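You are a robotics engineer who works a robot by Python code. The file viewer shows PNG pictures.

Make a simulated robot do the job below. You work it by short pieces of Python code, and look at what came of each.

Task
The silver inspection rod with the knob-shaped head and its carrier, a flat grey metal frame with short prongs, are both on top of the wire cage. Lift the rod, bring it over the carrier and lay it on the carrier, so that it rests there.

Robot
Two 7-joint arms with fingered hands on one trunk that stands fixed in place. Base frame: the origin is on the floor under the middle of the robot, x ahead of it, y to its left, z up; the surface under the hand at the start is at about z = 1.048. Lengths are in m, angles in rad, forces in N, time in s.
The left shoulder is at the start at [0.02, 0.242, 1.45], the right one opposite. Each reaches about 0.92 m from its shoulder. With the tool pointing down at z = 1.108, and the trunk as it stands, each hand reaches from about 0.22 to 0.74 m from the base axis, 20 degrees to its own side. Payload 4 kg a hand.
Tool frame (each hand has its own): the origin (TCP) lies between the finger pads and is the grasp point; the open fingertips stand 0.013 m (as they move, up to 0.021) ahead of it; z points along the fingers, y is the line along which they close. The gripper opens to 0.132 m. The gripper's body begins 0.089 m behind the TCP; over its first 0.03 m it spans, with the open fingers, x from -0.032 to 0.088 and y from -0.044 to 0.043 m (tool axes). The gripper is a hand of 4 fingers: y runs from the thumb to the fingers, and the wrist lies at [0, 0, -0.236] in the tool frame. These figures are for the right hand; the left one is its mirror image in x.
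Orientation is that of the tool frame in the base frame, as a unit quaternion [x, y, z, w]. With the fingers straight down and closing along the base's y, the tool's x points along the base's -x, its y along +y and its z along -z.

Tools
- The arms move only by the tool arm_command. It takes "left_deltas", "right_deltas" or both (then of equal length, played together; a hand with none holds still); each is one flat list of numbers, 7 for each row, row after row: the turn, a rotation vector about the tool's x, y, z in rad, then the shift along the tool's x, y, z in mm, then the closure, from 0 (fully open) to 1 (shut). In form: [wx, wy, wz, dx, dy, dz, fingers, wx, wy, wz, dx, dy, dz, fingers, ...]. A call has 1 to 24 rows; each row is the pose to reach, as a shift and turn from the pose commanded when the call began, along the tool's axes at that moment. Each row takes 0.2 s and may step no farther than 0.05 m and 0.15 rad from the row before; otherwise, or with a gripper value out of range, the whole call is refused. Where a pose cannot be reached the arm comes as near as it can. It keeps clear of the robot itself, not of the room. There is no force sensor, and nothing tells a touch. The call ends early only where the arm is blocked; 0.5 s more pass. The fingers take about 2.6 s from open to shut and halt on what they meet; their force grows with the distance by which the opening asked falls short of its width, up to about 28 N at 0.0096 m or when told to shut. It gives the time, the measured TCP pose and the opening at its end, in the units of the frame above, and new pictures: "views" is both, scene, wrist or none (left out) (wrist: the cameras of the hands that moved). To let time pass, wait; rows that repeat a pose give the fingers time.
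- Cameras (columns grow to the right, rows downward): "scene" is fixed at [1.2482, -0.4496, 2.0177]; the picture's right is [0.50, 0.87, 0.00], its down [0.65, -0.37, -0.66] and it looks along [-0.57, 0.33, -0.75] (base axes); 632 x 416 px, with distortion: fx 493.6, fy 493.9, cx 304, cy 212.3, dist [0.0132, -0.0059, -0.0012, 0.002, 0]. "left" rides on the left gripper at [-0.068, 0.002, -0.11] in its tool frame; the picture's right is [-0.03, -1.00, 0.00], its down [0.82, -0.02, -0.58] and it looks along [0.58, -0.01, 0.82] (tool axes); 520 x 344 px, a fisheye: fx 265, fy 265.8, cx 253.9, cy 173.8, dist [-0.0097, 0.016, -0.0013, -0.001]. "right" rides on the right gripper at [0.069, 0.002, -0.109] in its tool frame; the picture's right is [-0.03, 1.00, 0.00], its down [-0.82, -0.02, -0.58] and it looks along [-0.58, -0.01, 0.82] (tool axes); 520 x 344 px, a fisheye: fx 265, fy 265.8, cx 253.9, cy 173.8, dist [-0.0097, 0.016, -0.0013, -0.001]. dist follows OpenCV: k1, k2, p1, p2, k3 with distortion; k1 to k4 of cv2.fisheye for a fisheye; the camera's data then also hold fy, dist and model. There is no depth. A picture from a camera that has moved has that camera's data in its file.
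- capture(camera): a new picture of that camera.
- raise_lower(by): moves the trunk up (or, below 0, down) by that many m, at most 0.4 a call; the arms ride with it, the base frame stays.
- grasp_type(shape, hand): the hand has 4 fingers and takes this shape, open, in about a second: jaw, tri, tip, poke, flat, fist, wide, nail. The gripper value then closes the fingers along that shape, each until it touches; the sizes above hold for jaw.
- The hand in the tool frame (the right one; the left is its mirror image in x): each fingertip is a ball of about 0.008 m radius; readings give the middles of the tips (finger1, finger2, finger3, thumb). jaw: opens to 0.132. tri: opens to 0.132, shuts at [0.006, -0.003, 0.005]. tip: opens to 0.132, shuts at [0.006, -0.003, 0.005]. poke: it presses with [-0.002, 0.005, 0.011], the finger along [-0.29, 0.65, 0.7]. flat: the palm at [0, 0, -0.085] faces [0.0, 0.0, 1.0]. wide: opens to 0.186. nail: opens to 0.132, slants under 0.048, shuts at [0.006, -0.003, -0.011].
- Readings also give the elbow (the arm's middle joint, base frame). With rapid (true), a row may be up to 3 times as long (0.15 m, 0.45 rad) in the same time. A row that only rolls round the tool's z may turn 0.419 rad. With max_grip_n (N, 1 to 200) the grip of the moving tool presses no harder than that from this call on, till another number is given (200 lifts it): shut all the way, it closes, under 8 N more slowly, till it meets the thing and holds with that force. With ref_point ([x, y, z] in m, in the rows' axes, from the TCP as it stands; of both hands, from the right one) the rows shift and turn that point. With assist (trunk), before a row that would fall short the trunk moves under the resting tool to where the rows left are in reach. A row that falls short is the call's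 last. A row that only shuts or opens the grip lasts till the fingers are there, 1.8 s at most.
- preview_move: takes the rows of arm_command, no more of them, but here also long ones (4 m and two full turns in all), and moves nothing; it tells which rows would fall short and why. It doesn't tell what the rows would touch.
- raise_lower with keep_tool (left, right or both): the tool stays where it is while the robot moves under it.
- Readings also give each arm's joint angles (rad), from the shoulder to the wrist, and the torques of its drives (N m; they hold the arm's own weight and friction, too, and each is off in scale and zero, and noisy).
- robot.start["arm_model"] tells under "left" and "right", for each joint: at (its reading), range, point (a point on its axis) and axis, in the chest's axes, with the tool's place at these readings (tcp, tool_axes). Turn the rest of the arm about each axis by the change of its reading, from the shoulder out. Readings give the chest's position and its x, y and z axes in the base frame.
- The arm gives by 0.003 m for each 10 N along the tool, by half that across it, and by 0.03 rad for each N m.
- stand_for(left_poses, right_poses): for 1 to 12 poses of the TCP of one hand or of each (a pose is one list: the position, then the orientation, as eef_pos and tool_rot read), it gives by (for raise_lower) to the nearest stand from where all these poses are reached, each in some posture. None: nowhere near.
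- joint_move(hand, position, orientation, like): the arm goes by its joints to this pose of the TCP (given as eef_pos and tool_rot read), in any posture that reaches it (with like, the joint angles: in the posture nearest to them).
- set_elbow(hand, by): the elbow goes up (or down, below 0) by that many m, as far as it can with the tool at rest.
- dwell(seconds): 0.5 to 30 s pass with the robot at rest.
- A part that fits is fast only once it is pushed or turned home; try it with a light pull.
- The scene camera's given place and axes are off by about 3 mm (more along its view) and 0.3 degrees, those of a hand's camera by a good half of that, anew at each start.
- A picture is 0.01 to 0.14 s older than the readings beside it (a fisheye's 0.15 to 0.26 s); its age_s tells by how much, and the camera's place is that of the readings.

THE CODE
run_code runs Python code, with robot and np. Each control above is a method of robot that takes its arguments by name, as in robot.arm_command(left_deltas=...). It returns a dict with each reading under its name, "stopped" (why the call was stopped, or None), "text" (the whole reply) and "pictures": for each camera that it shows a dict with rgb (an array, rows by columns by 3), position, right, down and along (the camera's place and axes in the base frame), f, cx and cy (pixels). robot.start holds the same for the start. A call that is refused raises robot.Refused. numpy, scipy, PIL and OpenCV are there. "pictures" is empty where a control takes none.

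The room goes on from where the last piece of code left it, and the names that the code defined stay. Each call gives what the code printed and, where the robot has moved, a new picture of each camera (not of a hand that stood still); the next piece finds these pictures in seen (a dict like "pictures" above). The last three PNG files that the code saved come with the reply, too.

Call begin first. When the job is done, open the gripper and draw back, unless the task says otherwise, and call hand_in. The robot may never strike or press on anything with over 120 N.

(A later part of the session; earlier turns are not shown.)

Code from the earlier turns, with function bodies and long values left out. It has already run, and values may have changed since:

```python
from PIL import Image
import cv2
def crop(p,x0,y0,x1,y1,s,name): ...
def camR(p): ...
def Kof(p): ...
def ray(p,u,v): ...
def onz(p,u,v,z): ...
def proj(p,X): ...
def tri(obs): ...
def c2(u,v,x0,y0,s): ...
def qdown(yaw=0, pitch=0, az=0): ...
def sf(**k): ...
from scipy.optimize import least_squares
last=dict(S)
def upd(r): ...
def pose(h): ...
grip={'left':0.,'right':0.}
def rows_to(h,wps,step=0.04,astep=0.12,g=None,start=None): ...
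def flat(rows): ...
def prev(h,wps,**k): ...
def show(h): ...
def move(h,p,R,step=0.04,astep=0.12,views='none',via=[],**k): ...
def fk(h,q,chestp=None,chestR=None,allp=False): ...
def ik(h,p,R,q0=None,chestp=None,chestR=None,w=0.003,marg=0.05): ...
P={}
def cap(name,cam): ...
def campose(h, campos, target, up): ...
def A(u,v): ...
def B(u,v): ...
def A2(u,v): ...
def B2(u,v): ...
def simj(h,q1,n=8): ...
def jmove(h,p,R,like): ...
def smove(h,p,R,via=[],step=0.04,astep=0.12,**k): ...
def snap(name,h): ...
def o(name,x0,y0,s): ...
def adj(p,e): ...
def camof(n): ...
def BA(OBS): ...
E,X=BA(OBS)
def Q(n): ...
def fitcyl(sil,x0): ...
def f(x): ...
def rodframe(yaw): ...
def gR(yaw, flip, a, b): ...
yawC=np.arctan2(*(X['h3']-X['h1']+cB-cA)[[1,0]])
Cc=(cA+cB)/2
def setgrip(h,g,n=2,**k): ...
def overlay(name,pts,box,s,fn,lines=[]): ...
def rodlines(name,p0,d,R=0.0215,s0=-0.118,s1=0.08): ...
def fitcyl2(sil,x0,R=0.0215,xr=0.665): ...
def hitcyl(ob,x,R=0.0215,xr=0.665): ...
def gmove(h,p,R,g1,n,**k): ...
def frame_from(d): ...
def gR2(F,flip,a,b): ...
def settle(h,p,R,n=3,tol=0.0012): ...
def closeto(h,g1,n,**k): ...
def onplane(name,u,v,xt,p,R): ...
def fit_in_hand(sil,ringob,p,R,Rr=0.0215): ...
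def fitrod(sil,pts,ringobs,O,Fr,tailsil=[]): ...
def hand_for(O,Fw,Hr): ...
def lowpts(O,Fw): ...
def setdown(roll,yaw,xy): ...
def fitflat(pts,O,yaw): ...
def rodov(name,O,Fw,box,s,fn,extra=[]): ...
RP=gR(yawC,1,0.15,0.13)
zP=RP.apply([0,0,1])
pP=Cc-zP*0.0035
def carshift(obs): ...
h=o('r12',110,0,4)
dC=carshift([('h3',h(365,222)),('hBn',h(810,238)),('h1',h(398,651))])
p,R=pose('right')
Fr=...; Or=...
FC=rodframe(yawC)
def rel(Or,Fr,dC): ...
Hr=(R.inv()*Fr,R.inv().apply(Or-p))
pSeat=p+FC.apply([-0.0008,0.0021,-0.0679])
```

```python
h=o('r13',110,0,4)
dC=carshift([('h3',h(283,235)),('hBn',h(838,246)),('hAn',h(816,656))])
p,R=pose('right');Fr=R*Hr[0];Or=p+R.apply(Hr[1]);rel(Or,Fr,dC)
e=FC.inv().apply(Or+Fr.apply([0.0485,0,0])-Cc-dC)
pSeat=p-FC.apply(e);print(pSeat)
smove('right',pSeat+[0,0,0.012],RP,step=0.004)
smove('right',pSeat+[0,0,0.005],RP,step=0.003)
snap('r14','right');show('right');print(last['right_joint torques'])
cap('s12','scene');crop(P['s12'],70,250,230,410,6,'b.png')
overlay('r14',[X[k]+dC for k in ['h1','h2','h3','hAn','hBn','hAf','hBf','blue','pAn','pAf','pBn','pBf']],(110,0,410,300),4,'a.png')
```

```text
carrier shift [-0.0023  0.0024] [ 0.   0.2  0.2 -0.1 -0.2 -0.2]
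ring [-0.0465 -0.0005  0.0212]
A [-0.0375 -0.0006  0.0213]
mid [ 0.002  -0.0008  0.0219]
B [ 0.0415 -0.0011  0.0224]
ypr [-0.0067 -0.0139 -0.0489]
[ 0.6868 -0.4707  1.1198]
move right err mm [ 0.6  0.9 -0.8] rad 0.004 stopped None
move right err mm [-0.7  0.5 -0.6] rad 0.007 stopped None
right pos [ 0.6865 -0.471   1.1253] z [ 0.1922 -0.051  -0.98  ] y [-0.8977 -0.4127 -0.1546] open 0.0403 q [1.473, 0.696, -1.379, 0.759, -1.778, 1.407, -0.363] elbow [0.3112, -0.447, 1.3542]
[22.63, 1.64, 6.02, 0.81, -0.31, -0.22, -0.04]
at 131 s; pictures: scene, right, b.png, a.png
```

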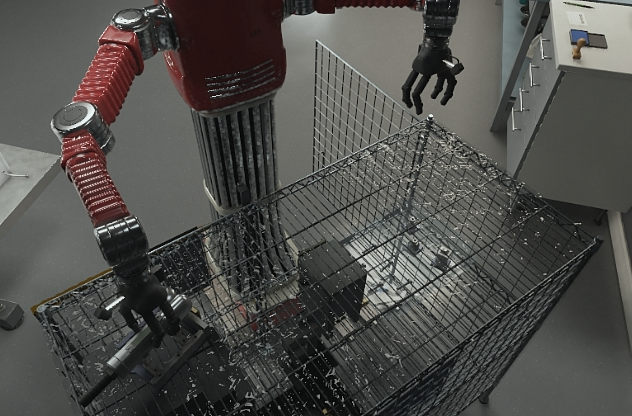

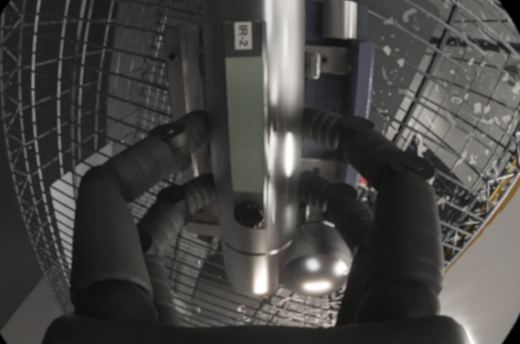

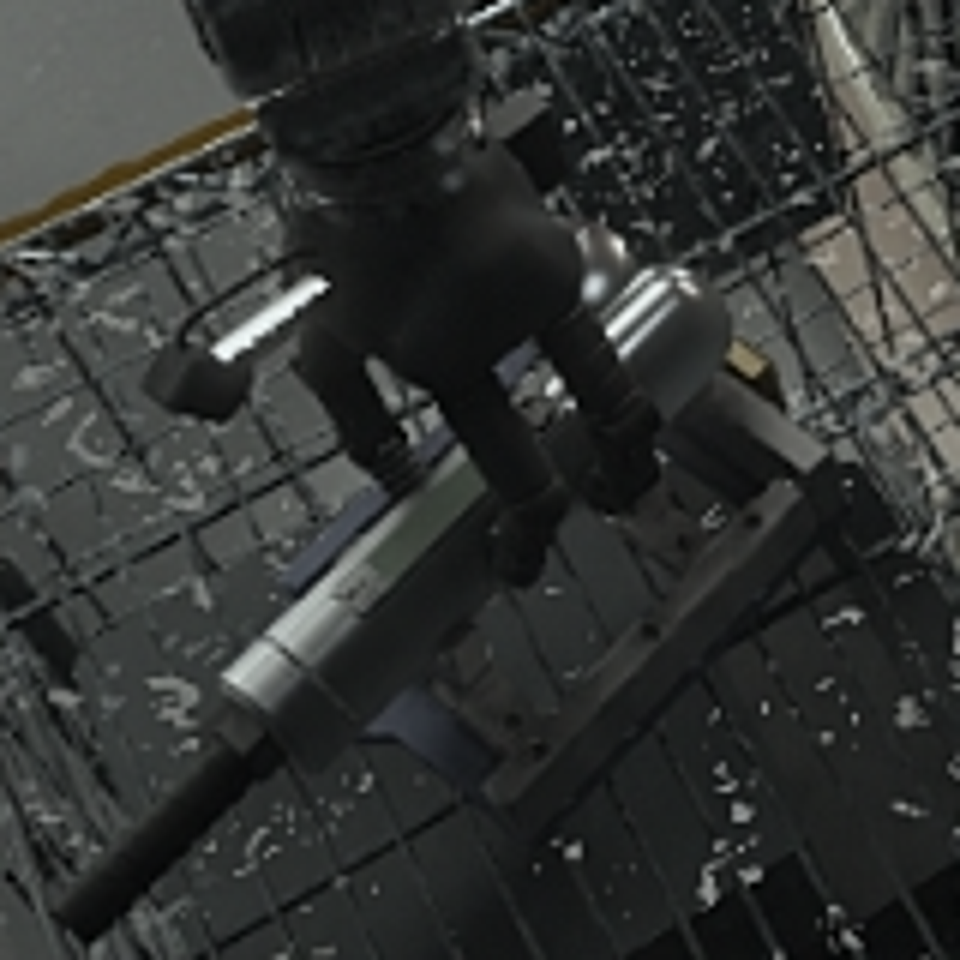

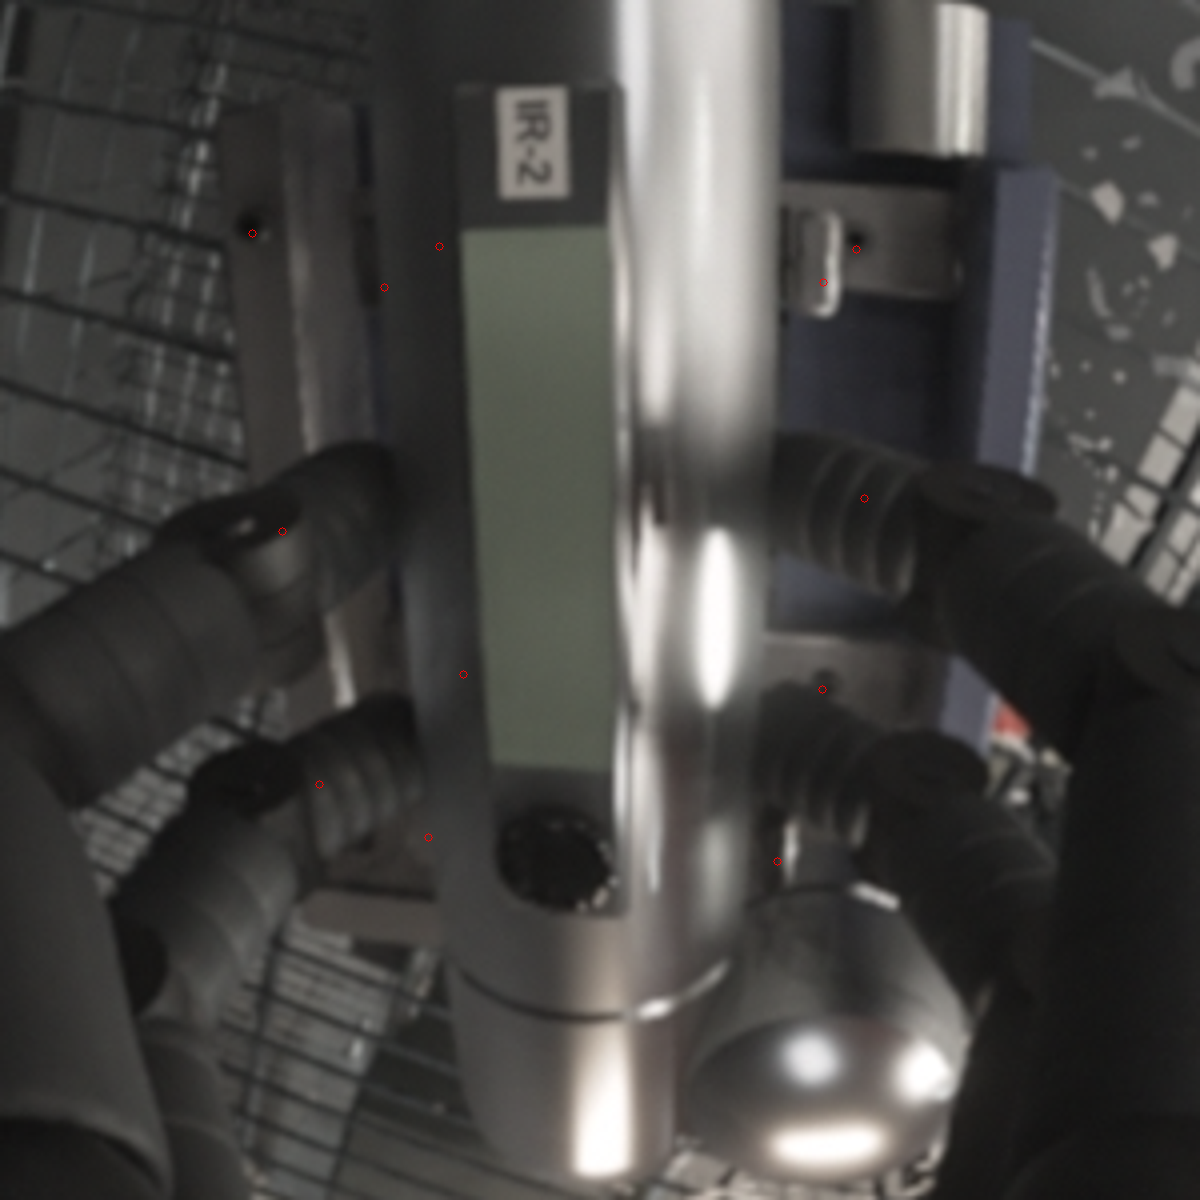

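```python
def nudge(h,dw,n=1,**k):
    R=pose(h)[1];d=R.inv().apply(dw)*1000
    return upd(robot.arm_command(**{h+'_deltas':flat([[0,0,0,*(d*(i+1)/n),grip[h]] for i in range(n)])},**k))
def shiftof(a,b,box):
    x0,y0,x1,y1=box
    A_=cv2.cvtColor(P[a]['rgb'],cv2.COLOR_RGB2GRAY).astype(np.float32);B_=cv2.cvtColor(P[b]['rgb'],cv2.COLOR_RGB2GRAY).astype(np.float32)
    m=np.zeros(A_.shape,np.uint8);m[y0:y1,x0:x1]=1
    W=np.eye(2,3,dtype=np.float32)
    try: _,W=cv2.findTransformECC(A_,B_,W,cv2.MOTION_TRANSLATION,(3,100,1e-5),m,3)
    except Exception as ex: return 'fail'
    return W[:,2].round(2)
for i in range(3):
    nudge('right',[0,0,-0.002]);n=f'r15_{i}';snap(n,'right')
    print(pose('right')[0],last['right_opening'],last['right_joint torques'],'label',shiftof('r14',n,(228,18,258,62)),'btn',shiftof('r14',n,(230,185,262,232)),'carrier',shiftof('r14',n,(310,30,375,85)))
overlay(n,[],(110,0,410,300),4,'a.png')
```

```text
[ 0.6866 -0.4698  1.123 ] 0.0403 [22.39, 0.95, 6.5, 1.0, -0.3, -0.2, -0.11] label [-0.02  0.03] btn [-0.17 -0.26] carrier [ 0.3  -0.96]
[ 0.6854 -0.4699  1.1209] 0.0403 [22.37, 1.12, 6.04, 1.4, -0.25, -0.26, -0.13] label [ 0.2  -0.06] btn [-0.55 -0.25] carrier [1.62 0.01]
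[ 0.6862 -0.4689  1.1195] 0.0402 [21.71, 0.76, 5.95, 0.83, -0.16, -0.27, -0.16] label [0.18 0.22] btn [-0.03  0.26] carrier [ 1.74 -1.19]
at 134 s; pictures: scene, right, a.png
```

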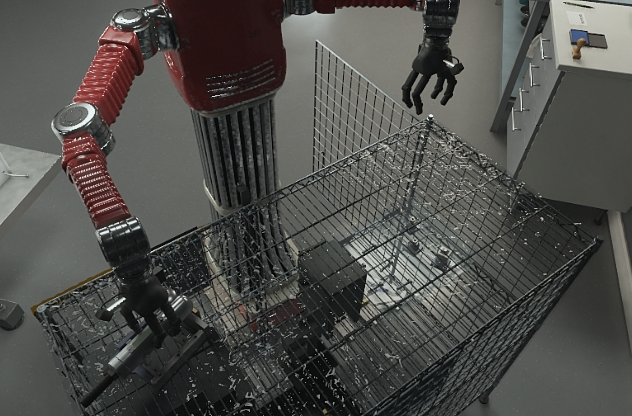

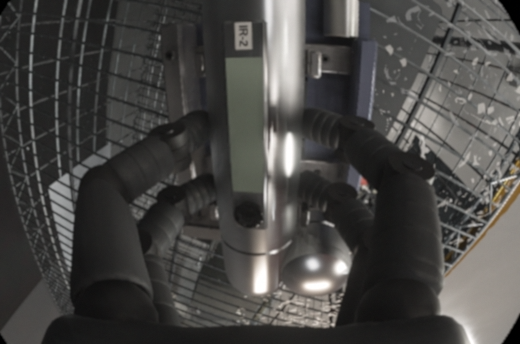

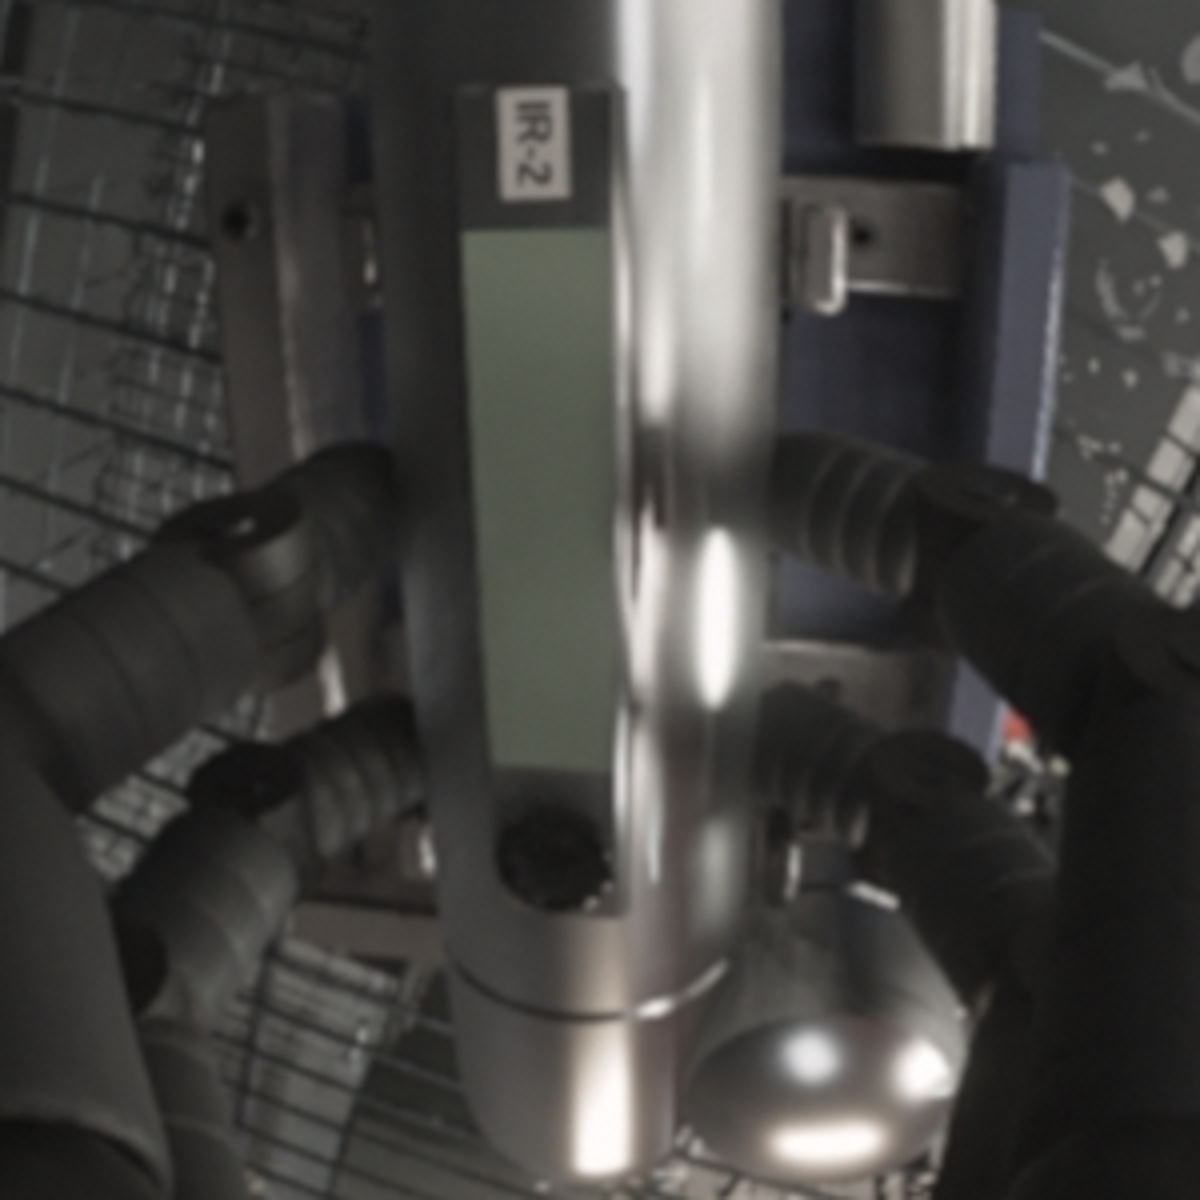

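```python
for i,dw in enumerate([FC.apply([0,-0.0012,-0.001]),[0,0,-0.0012]]):
    nudge('right',dw);n=f'r16_{i}';snap(n,'right')
    print(pose('right')[0],last['right_opening'],last['right_joint torques'],'label',shiftof('r14',n,(228,18,258,62)),'btn',shiftof('r14',n,(230,185,262,232)),'carrier',shiftof('r14',n,(310,30,375,85)))
overlay(n,[],(110,0,410,300),4,'a.png')
```

```text
[ 0.6856 -0.4684  1.1196] 0.0408 [19.42, 1.89, 4.43, 0.36, -0.4, 0.13, -0.07] label [-0.81  0.39] btn [-0.44  0.61] carrier [ 1.03 -2.09]
[ 0.6852 -0.4688  1.1194] 0.0409 [17.83, 3.25, 3.33, -0.15, -0.56, 0.47, -0.07] label [-1.3   0.44] btn [-0.64  0.92] carrier [ 0.33 -1.71]
at 136 s; pictures: scene, a.png
```

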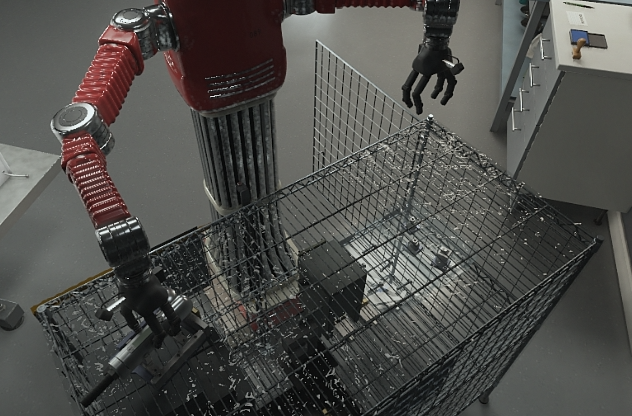

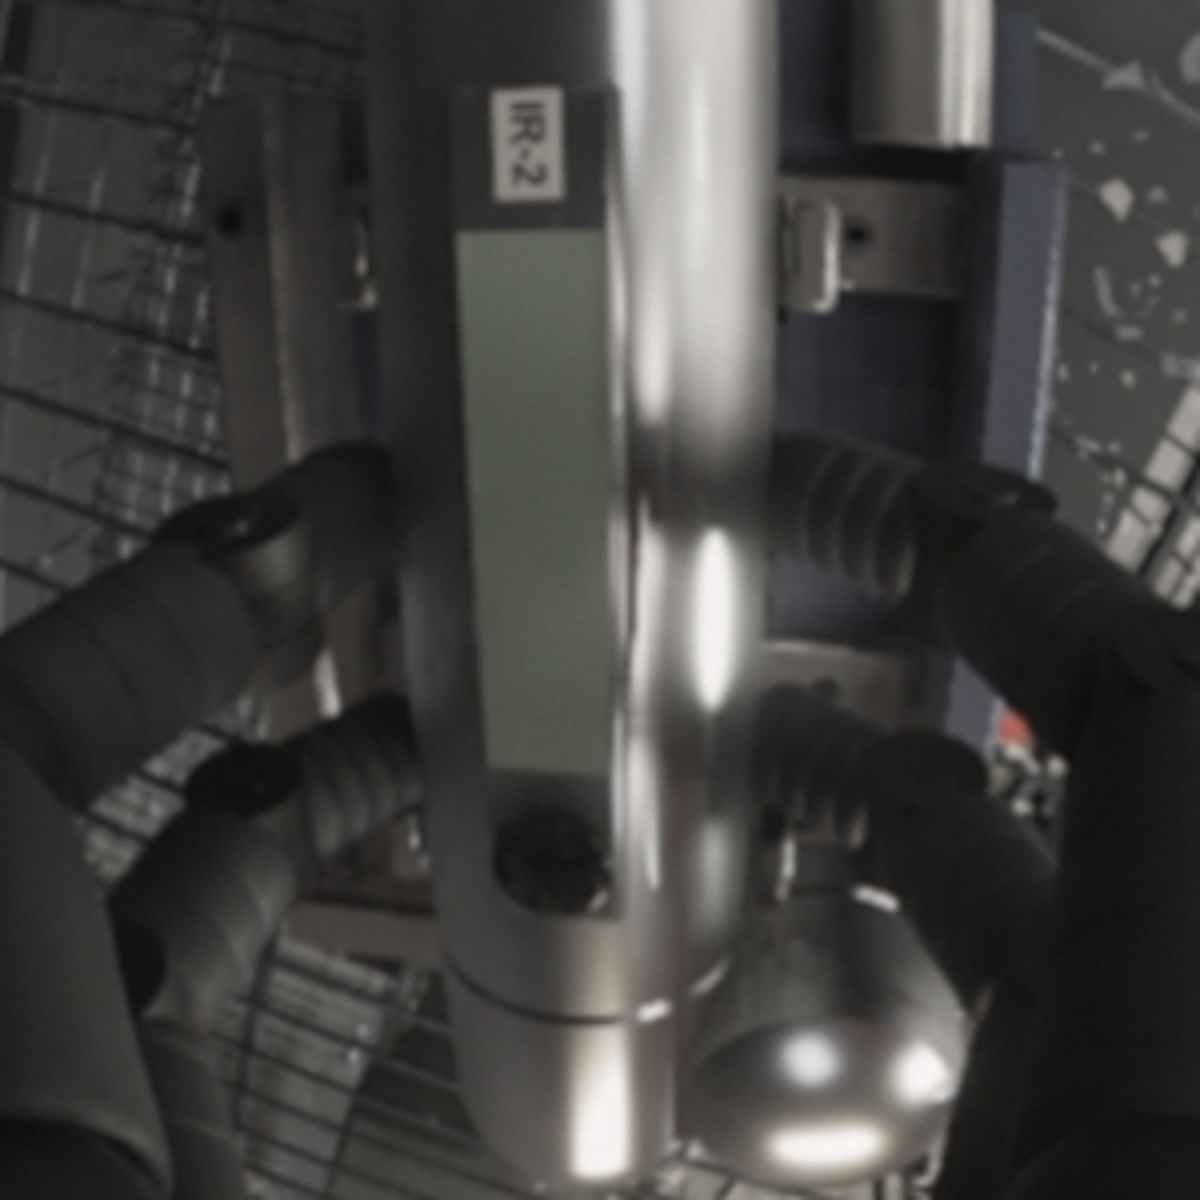

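```python
nudge('right',FC.apply([0,0.0005,0.0015]))
print(pose('right')[0],last['right_joint torques'])
closeto('right',0.5,12)
snap('r17','right');show('right')
cap('s13','scene');crop(P['s13'],70,250,230,410,6,'b.png')
overlay('r17',[],(110,0,410,300),4,'a.png')
```

```text
[ 0.6849 -0.4707  1.12  ] [19.52, 1.8, 4.05, -0.3, -0.55, 0.06, -0.09]
right grip 0.5 opening 0.0656 [[0.0186, 0.0406, 0.0051], [-0.0178, 0.0413, 0.0045], [-0.0175, -0.0413, 0.005], [0.0183, -0.0411, 0.0056]] None
right pos [ 0.6834 -0.4699  1.1197] z [ 0.1933 -0.0494 -0.9799] y [-0.8974 -0.4126 -0.1562] open 0.0659 q [1.463, 0.696, -1.381, 0.763, -1.778, 1.396, -0.361] elbow [0.3129, -0.4457, 1.3504]
at 140 s; pictures: scene, right, b.png, a.png
```

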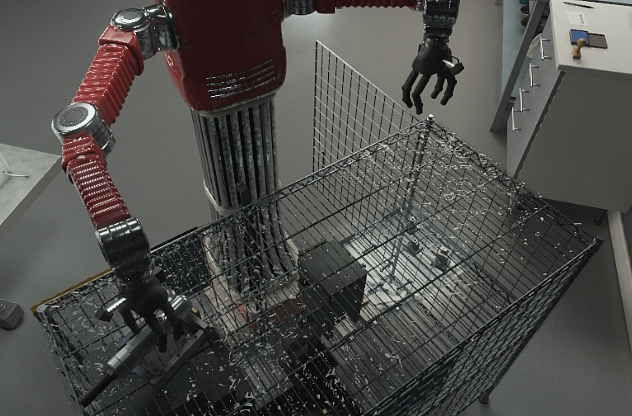

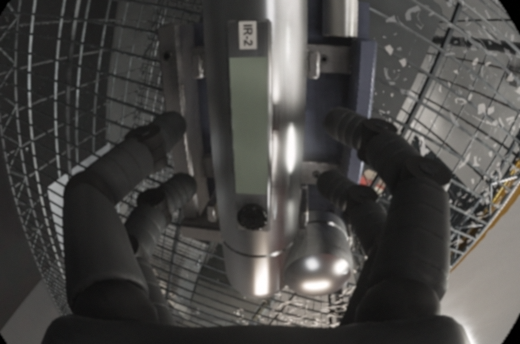

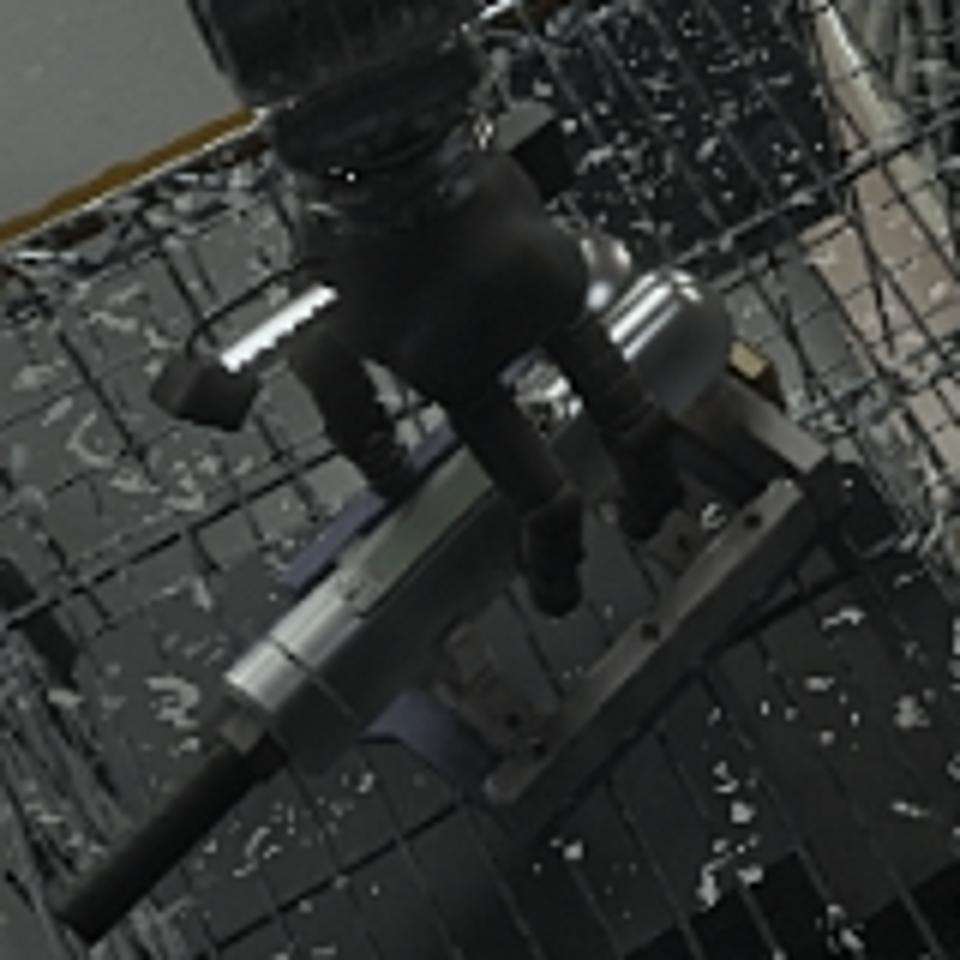

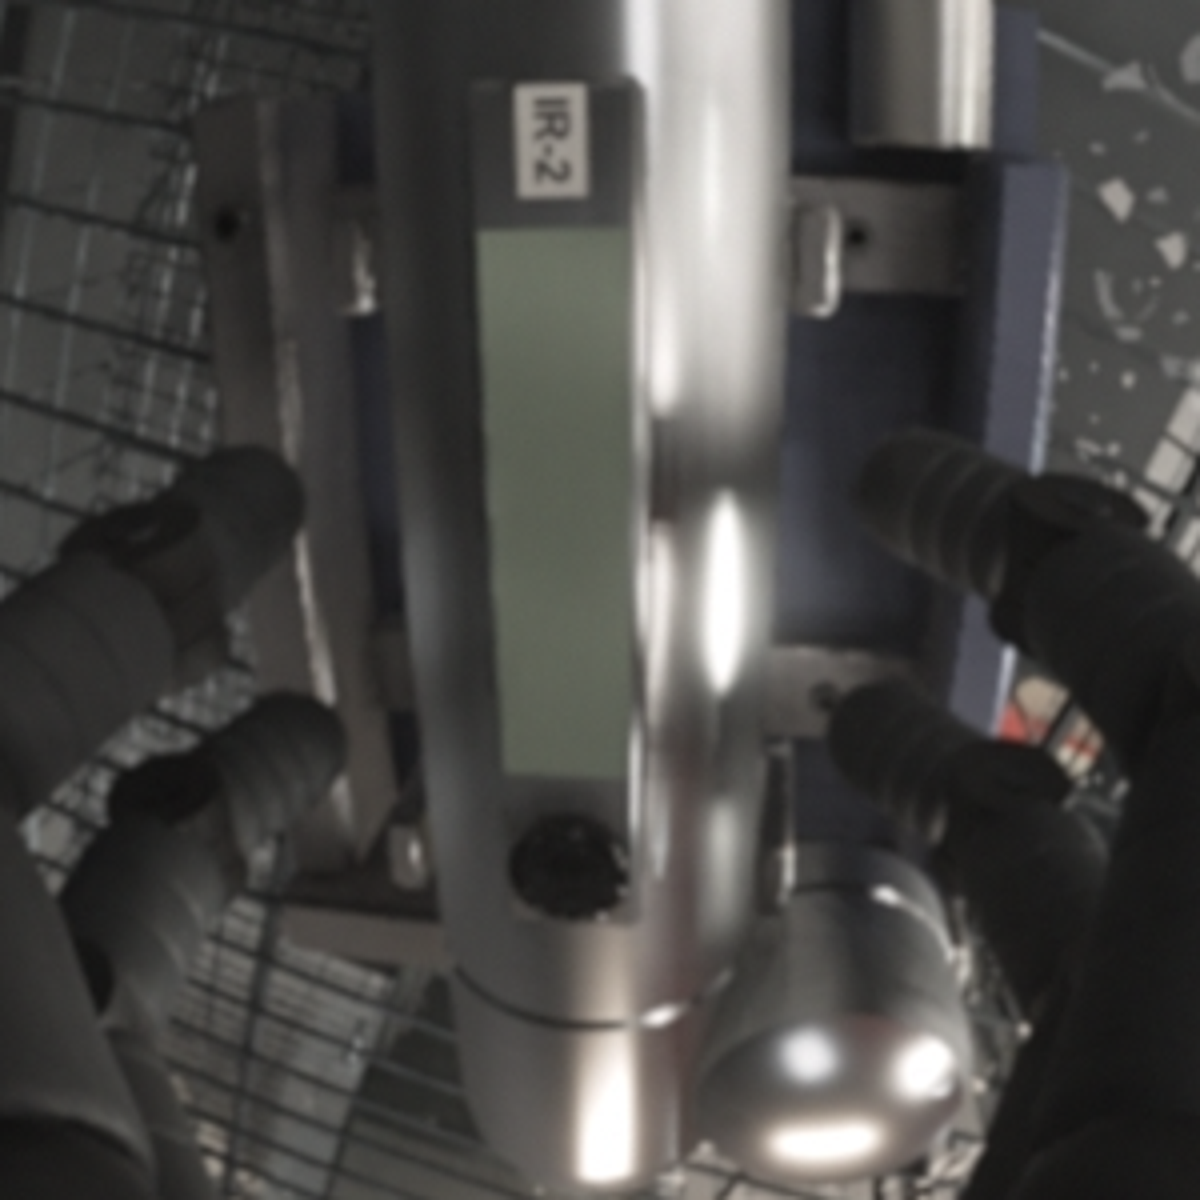

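```python
p,R=pose('right')
smove('right',p-R.apply([0,0,0.06]),R,step=0.008)
smove('right',p-R.apply([0,0,0.11]),R,step=0.02)
snap('r18','right');overlay('r18',[],(110,0,410,300),4,'a.png')
smove('right',[0.52,-0.33,1.28],gR(yawC,1,0.15,0.13))
setgrip('right',0.0,2);setgrip('left',0.0,2)
cap('s14','scene')
upd(robot.dwell(seconds=10));cap('s15','scene')
crop(P['s15'],70,270,230,416,6,'b.png')
Image.fromarray(np.hstack([P[k]['rgb'][270:416,70:230] for k in ['sc','s14','s15']])).resize((1440,438),Image.BICUBIC).save('c.png')
print('rod shift px',shiftof('s14','s15',(80,345,140,408)),'carrier shift px vs start',shiftof('sc','s15',(150,345,200,390)))
```

```text
move right err mm [2.5 0.  0.1] rad 0.0 stopped None
move right err mm [-0.3 -1.2 -0.4] rad 0.0 stopped None
move right err mm [ 0.1  0.  -0.1] rad 0.004 stopped None
right grip 0.0 opening 0.1324 [[0.0176, 0.0737, 0.0063], [-0.0181, 0.0731, 0.0058], [-0.0179, -0.0739, 0.0058], [0.0182, -0.0738, 0.0048]] None
left grip 0.0 opening 0.131 [[-0.0183, 0.0736, 0.0047], [0.0178, 0.0735, 0.0056], [0.0183, -0.0739, 0.0046], [-0.0177, -0.0738, 0.0045]] None
rod shift px [-0.01 -0.  ] carrier shift px vs start [ 0.02 -0.07]
at 160 s; pictures: scene, right, left, a.png, b.png, c.png
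```

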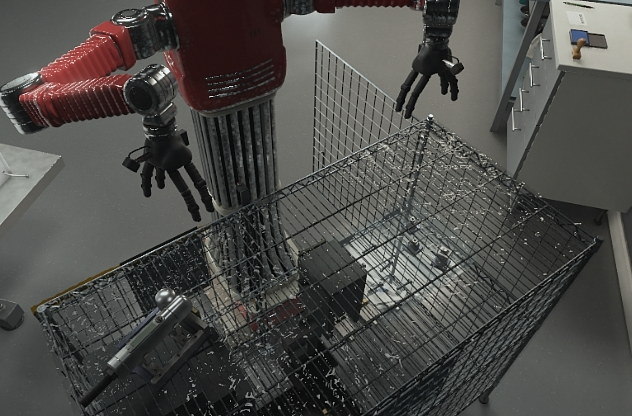

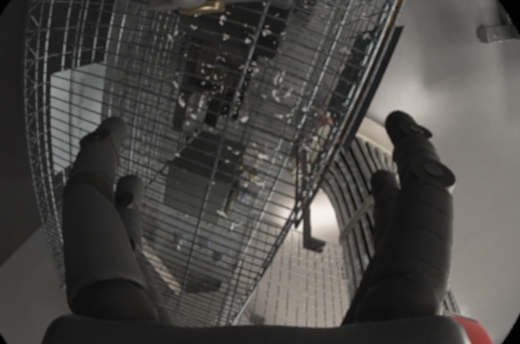

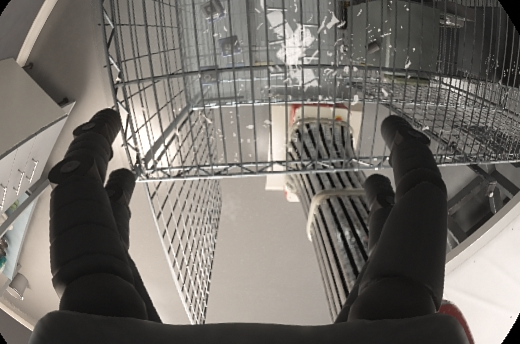

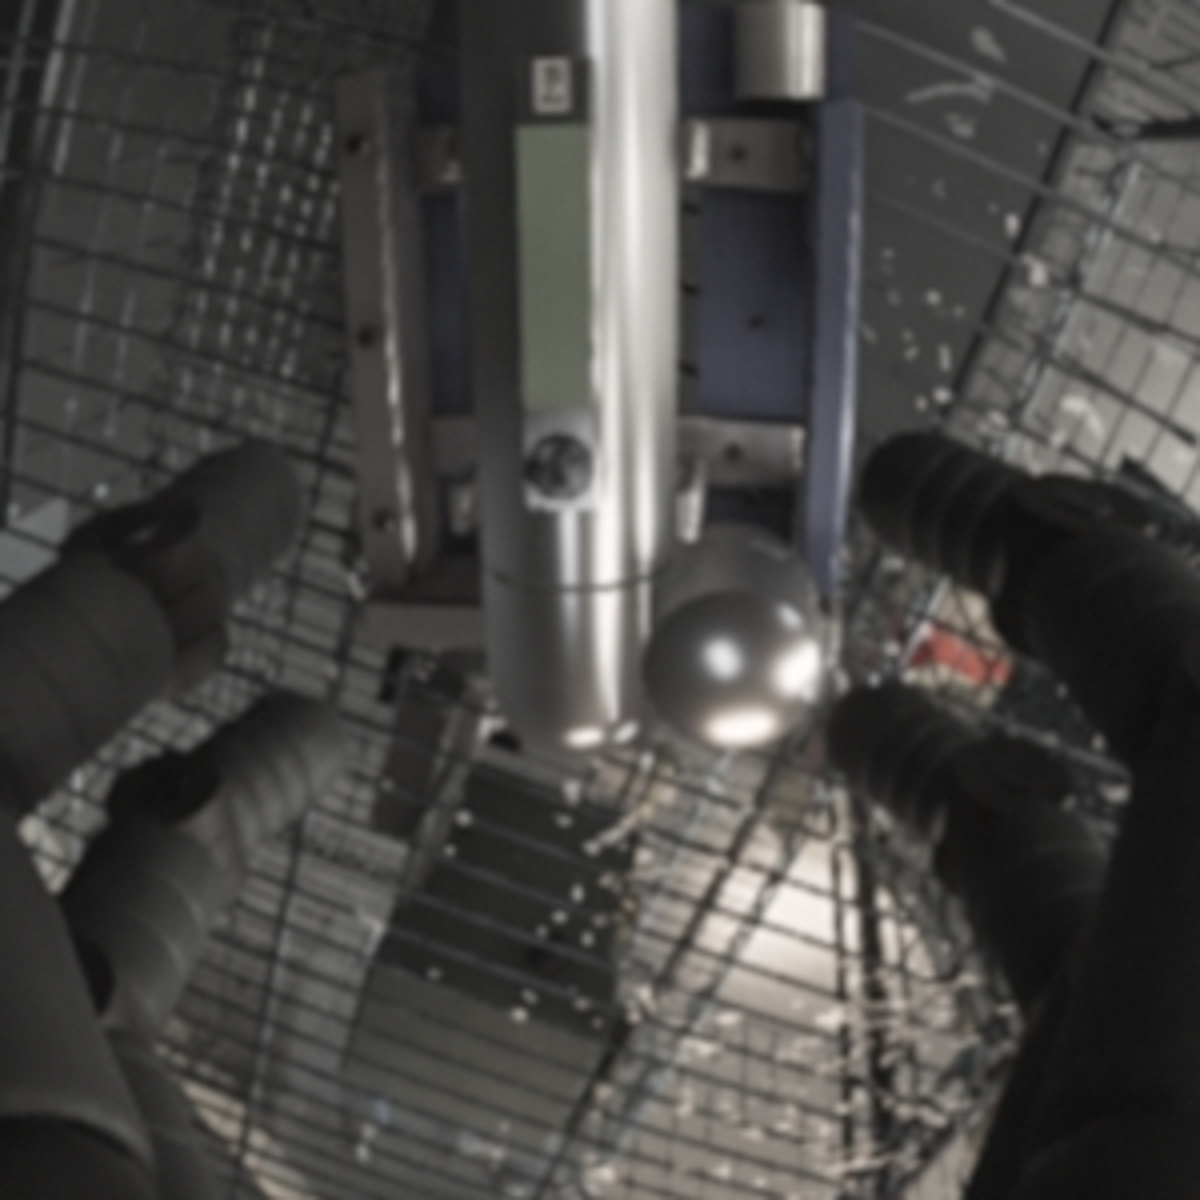

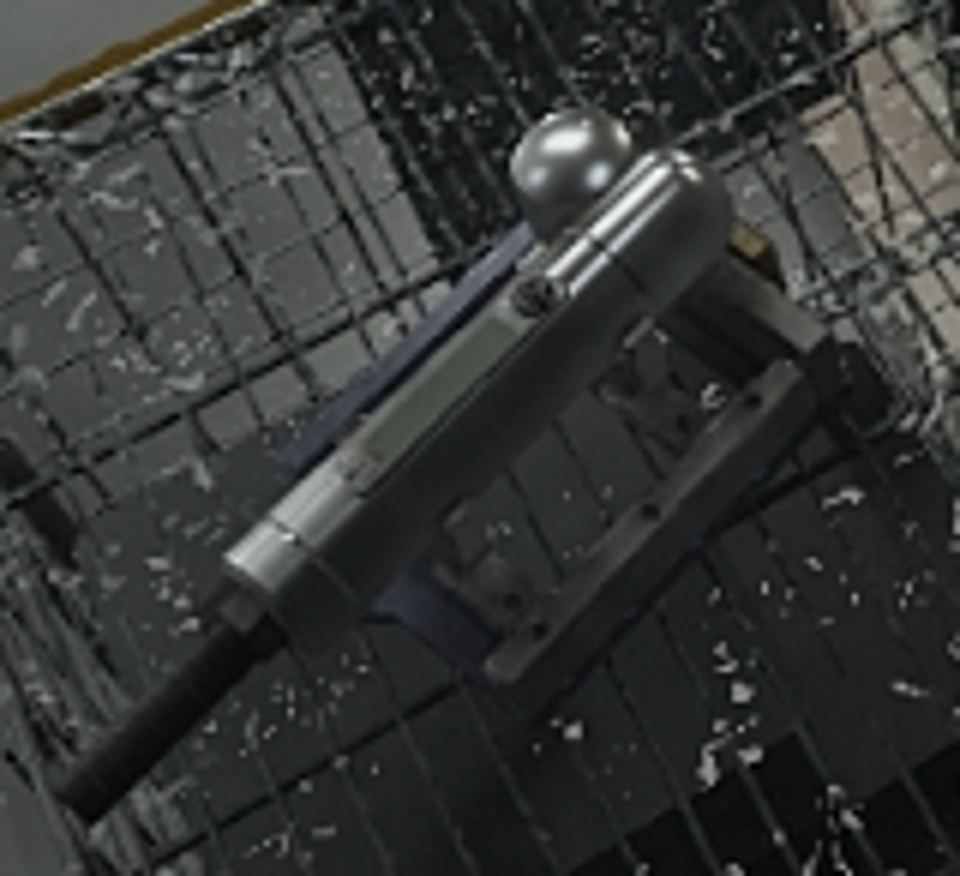

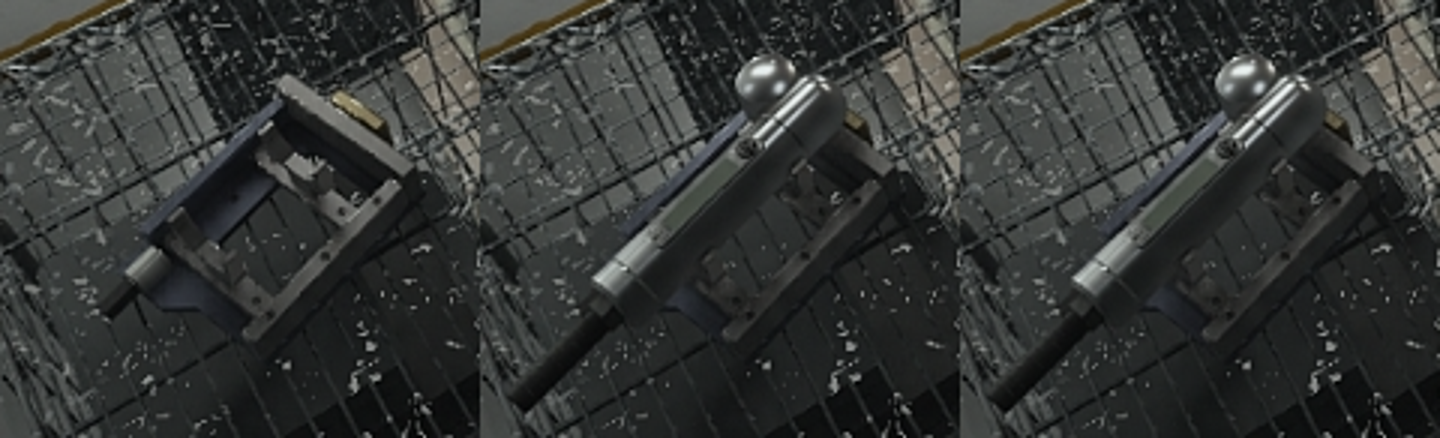

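Request:
hand_in()

```text
Handed in.
```

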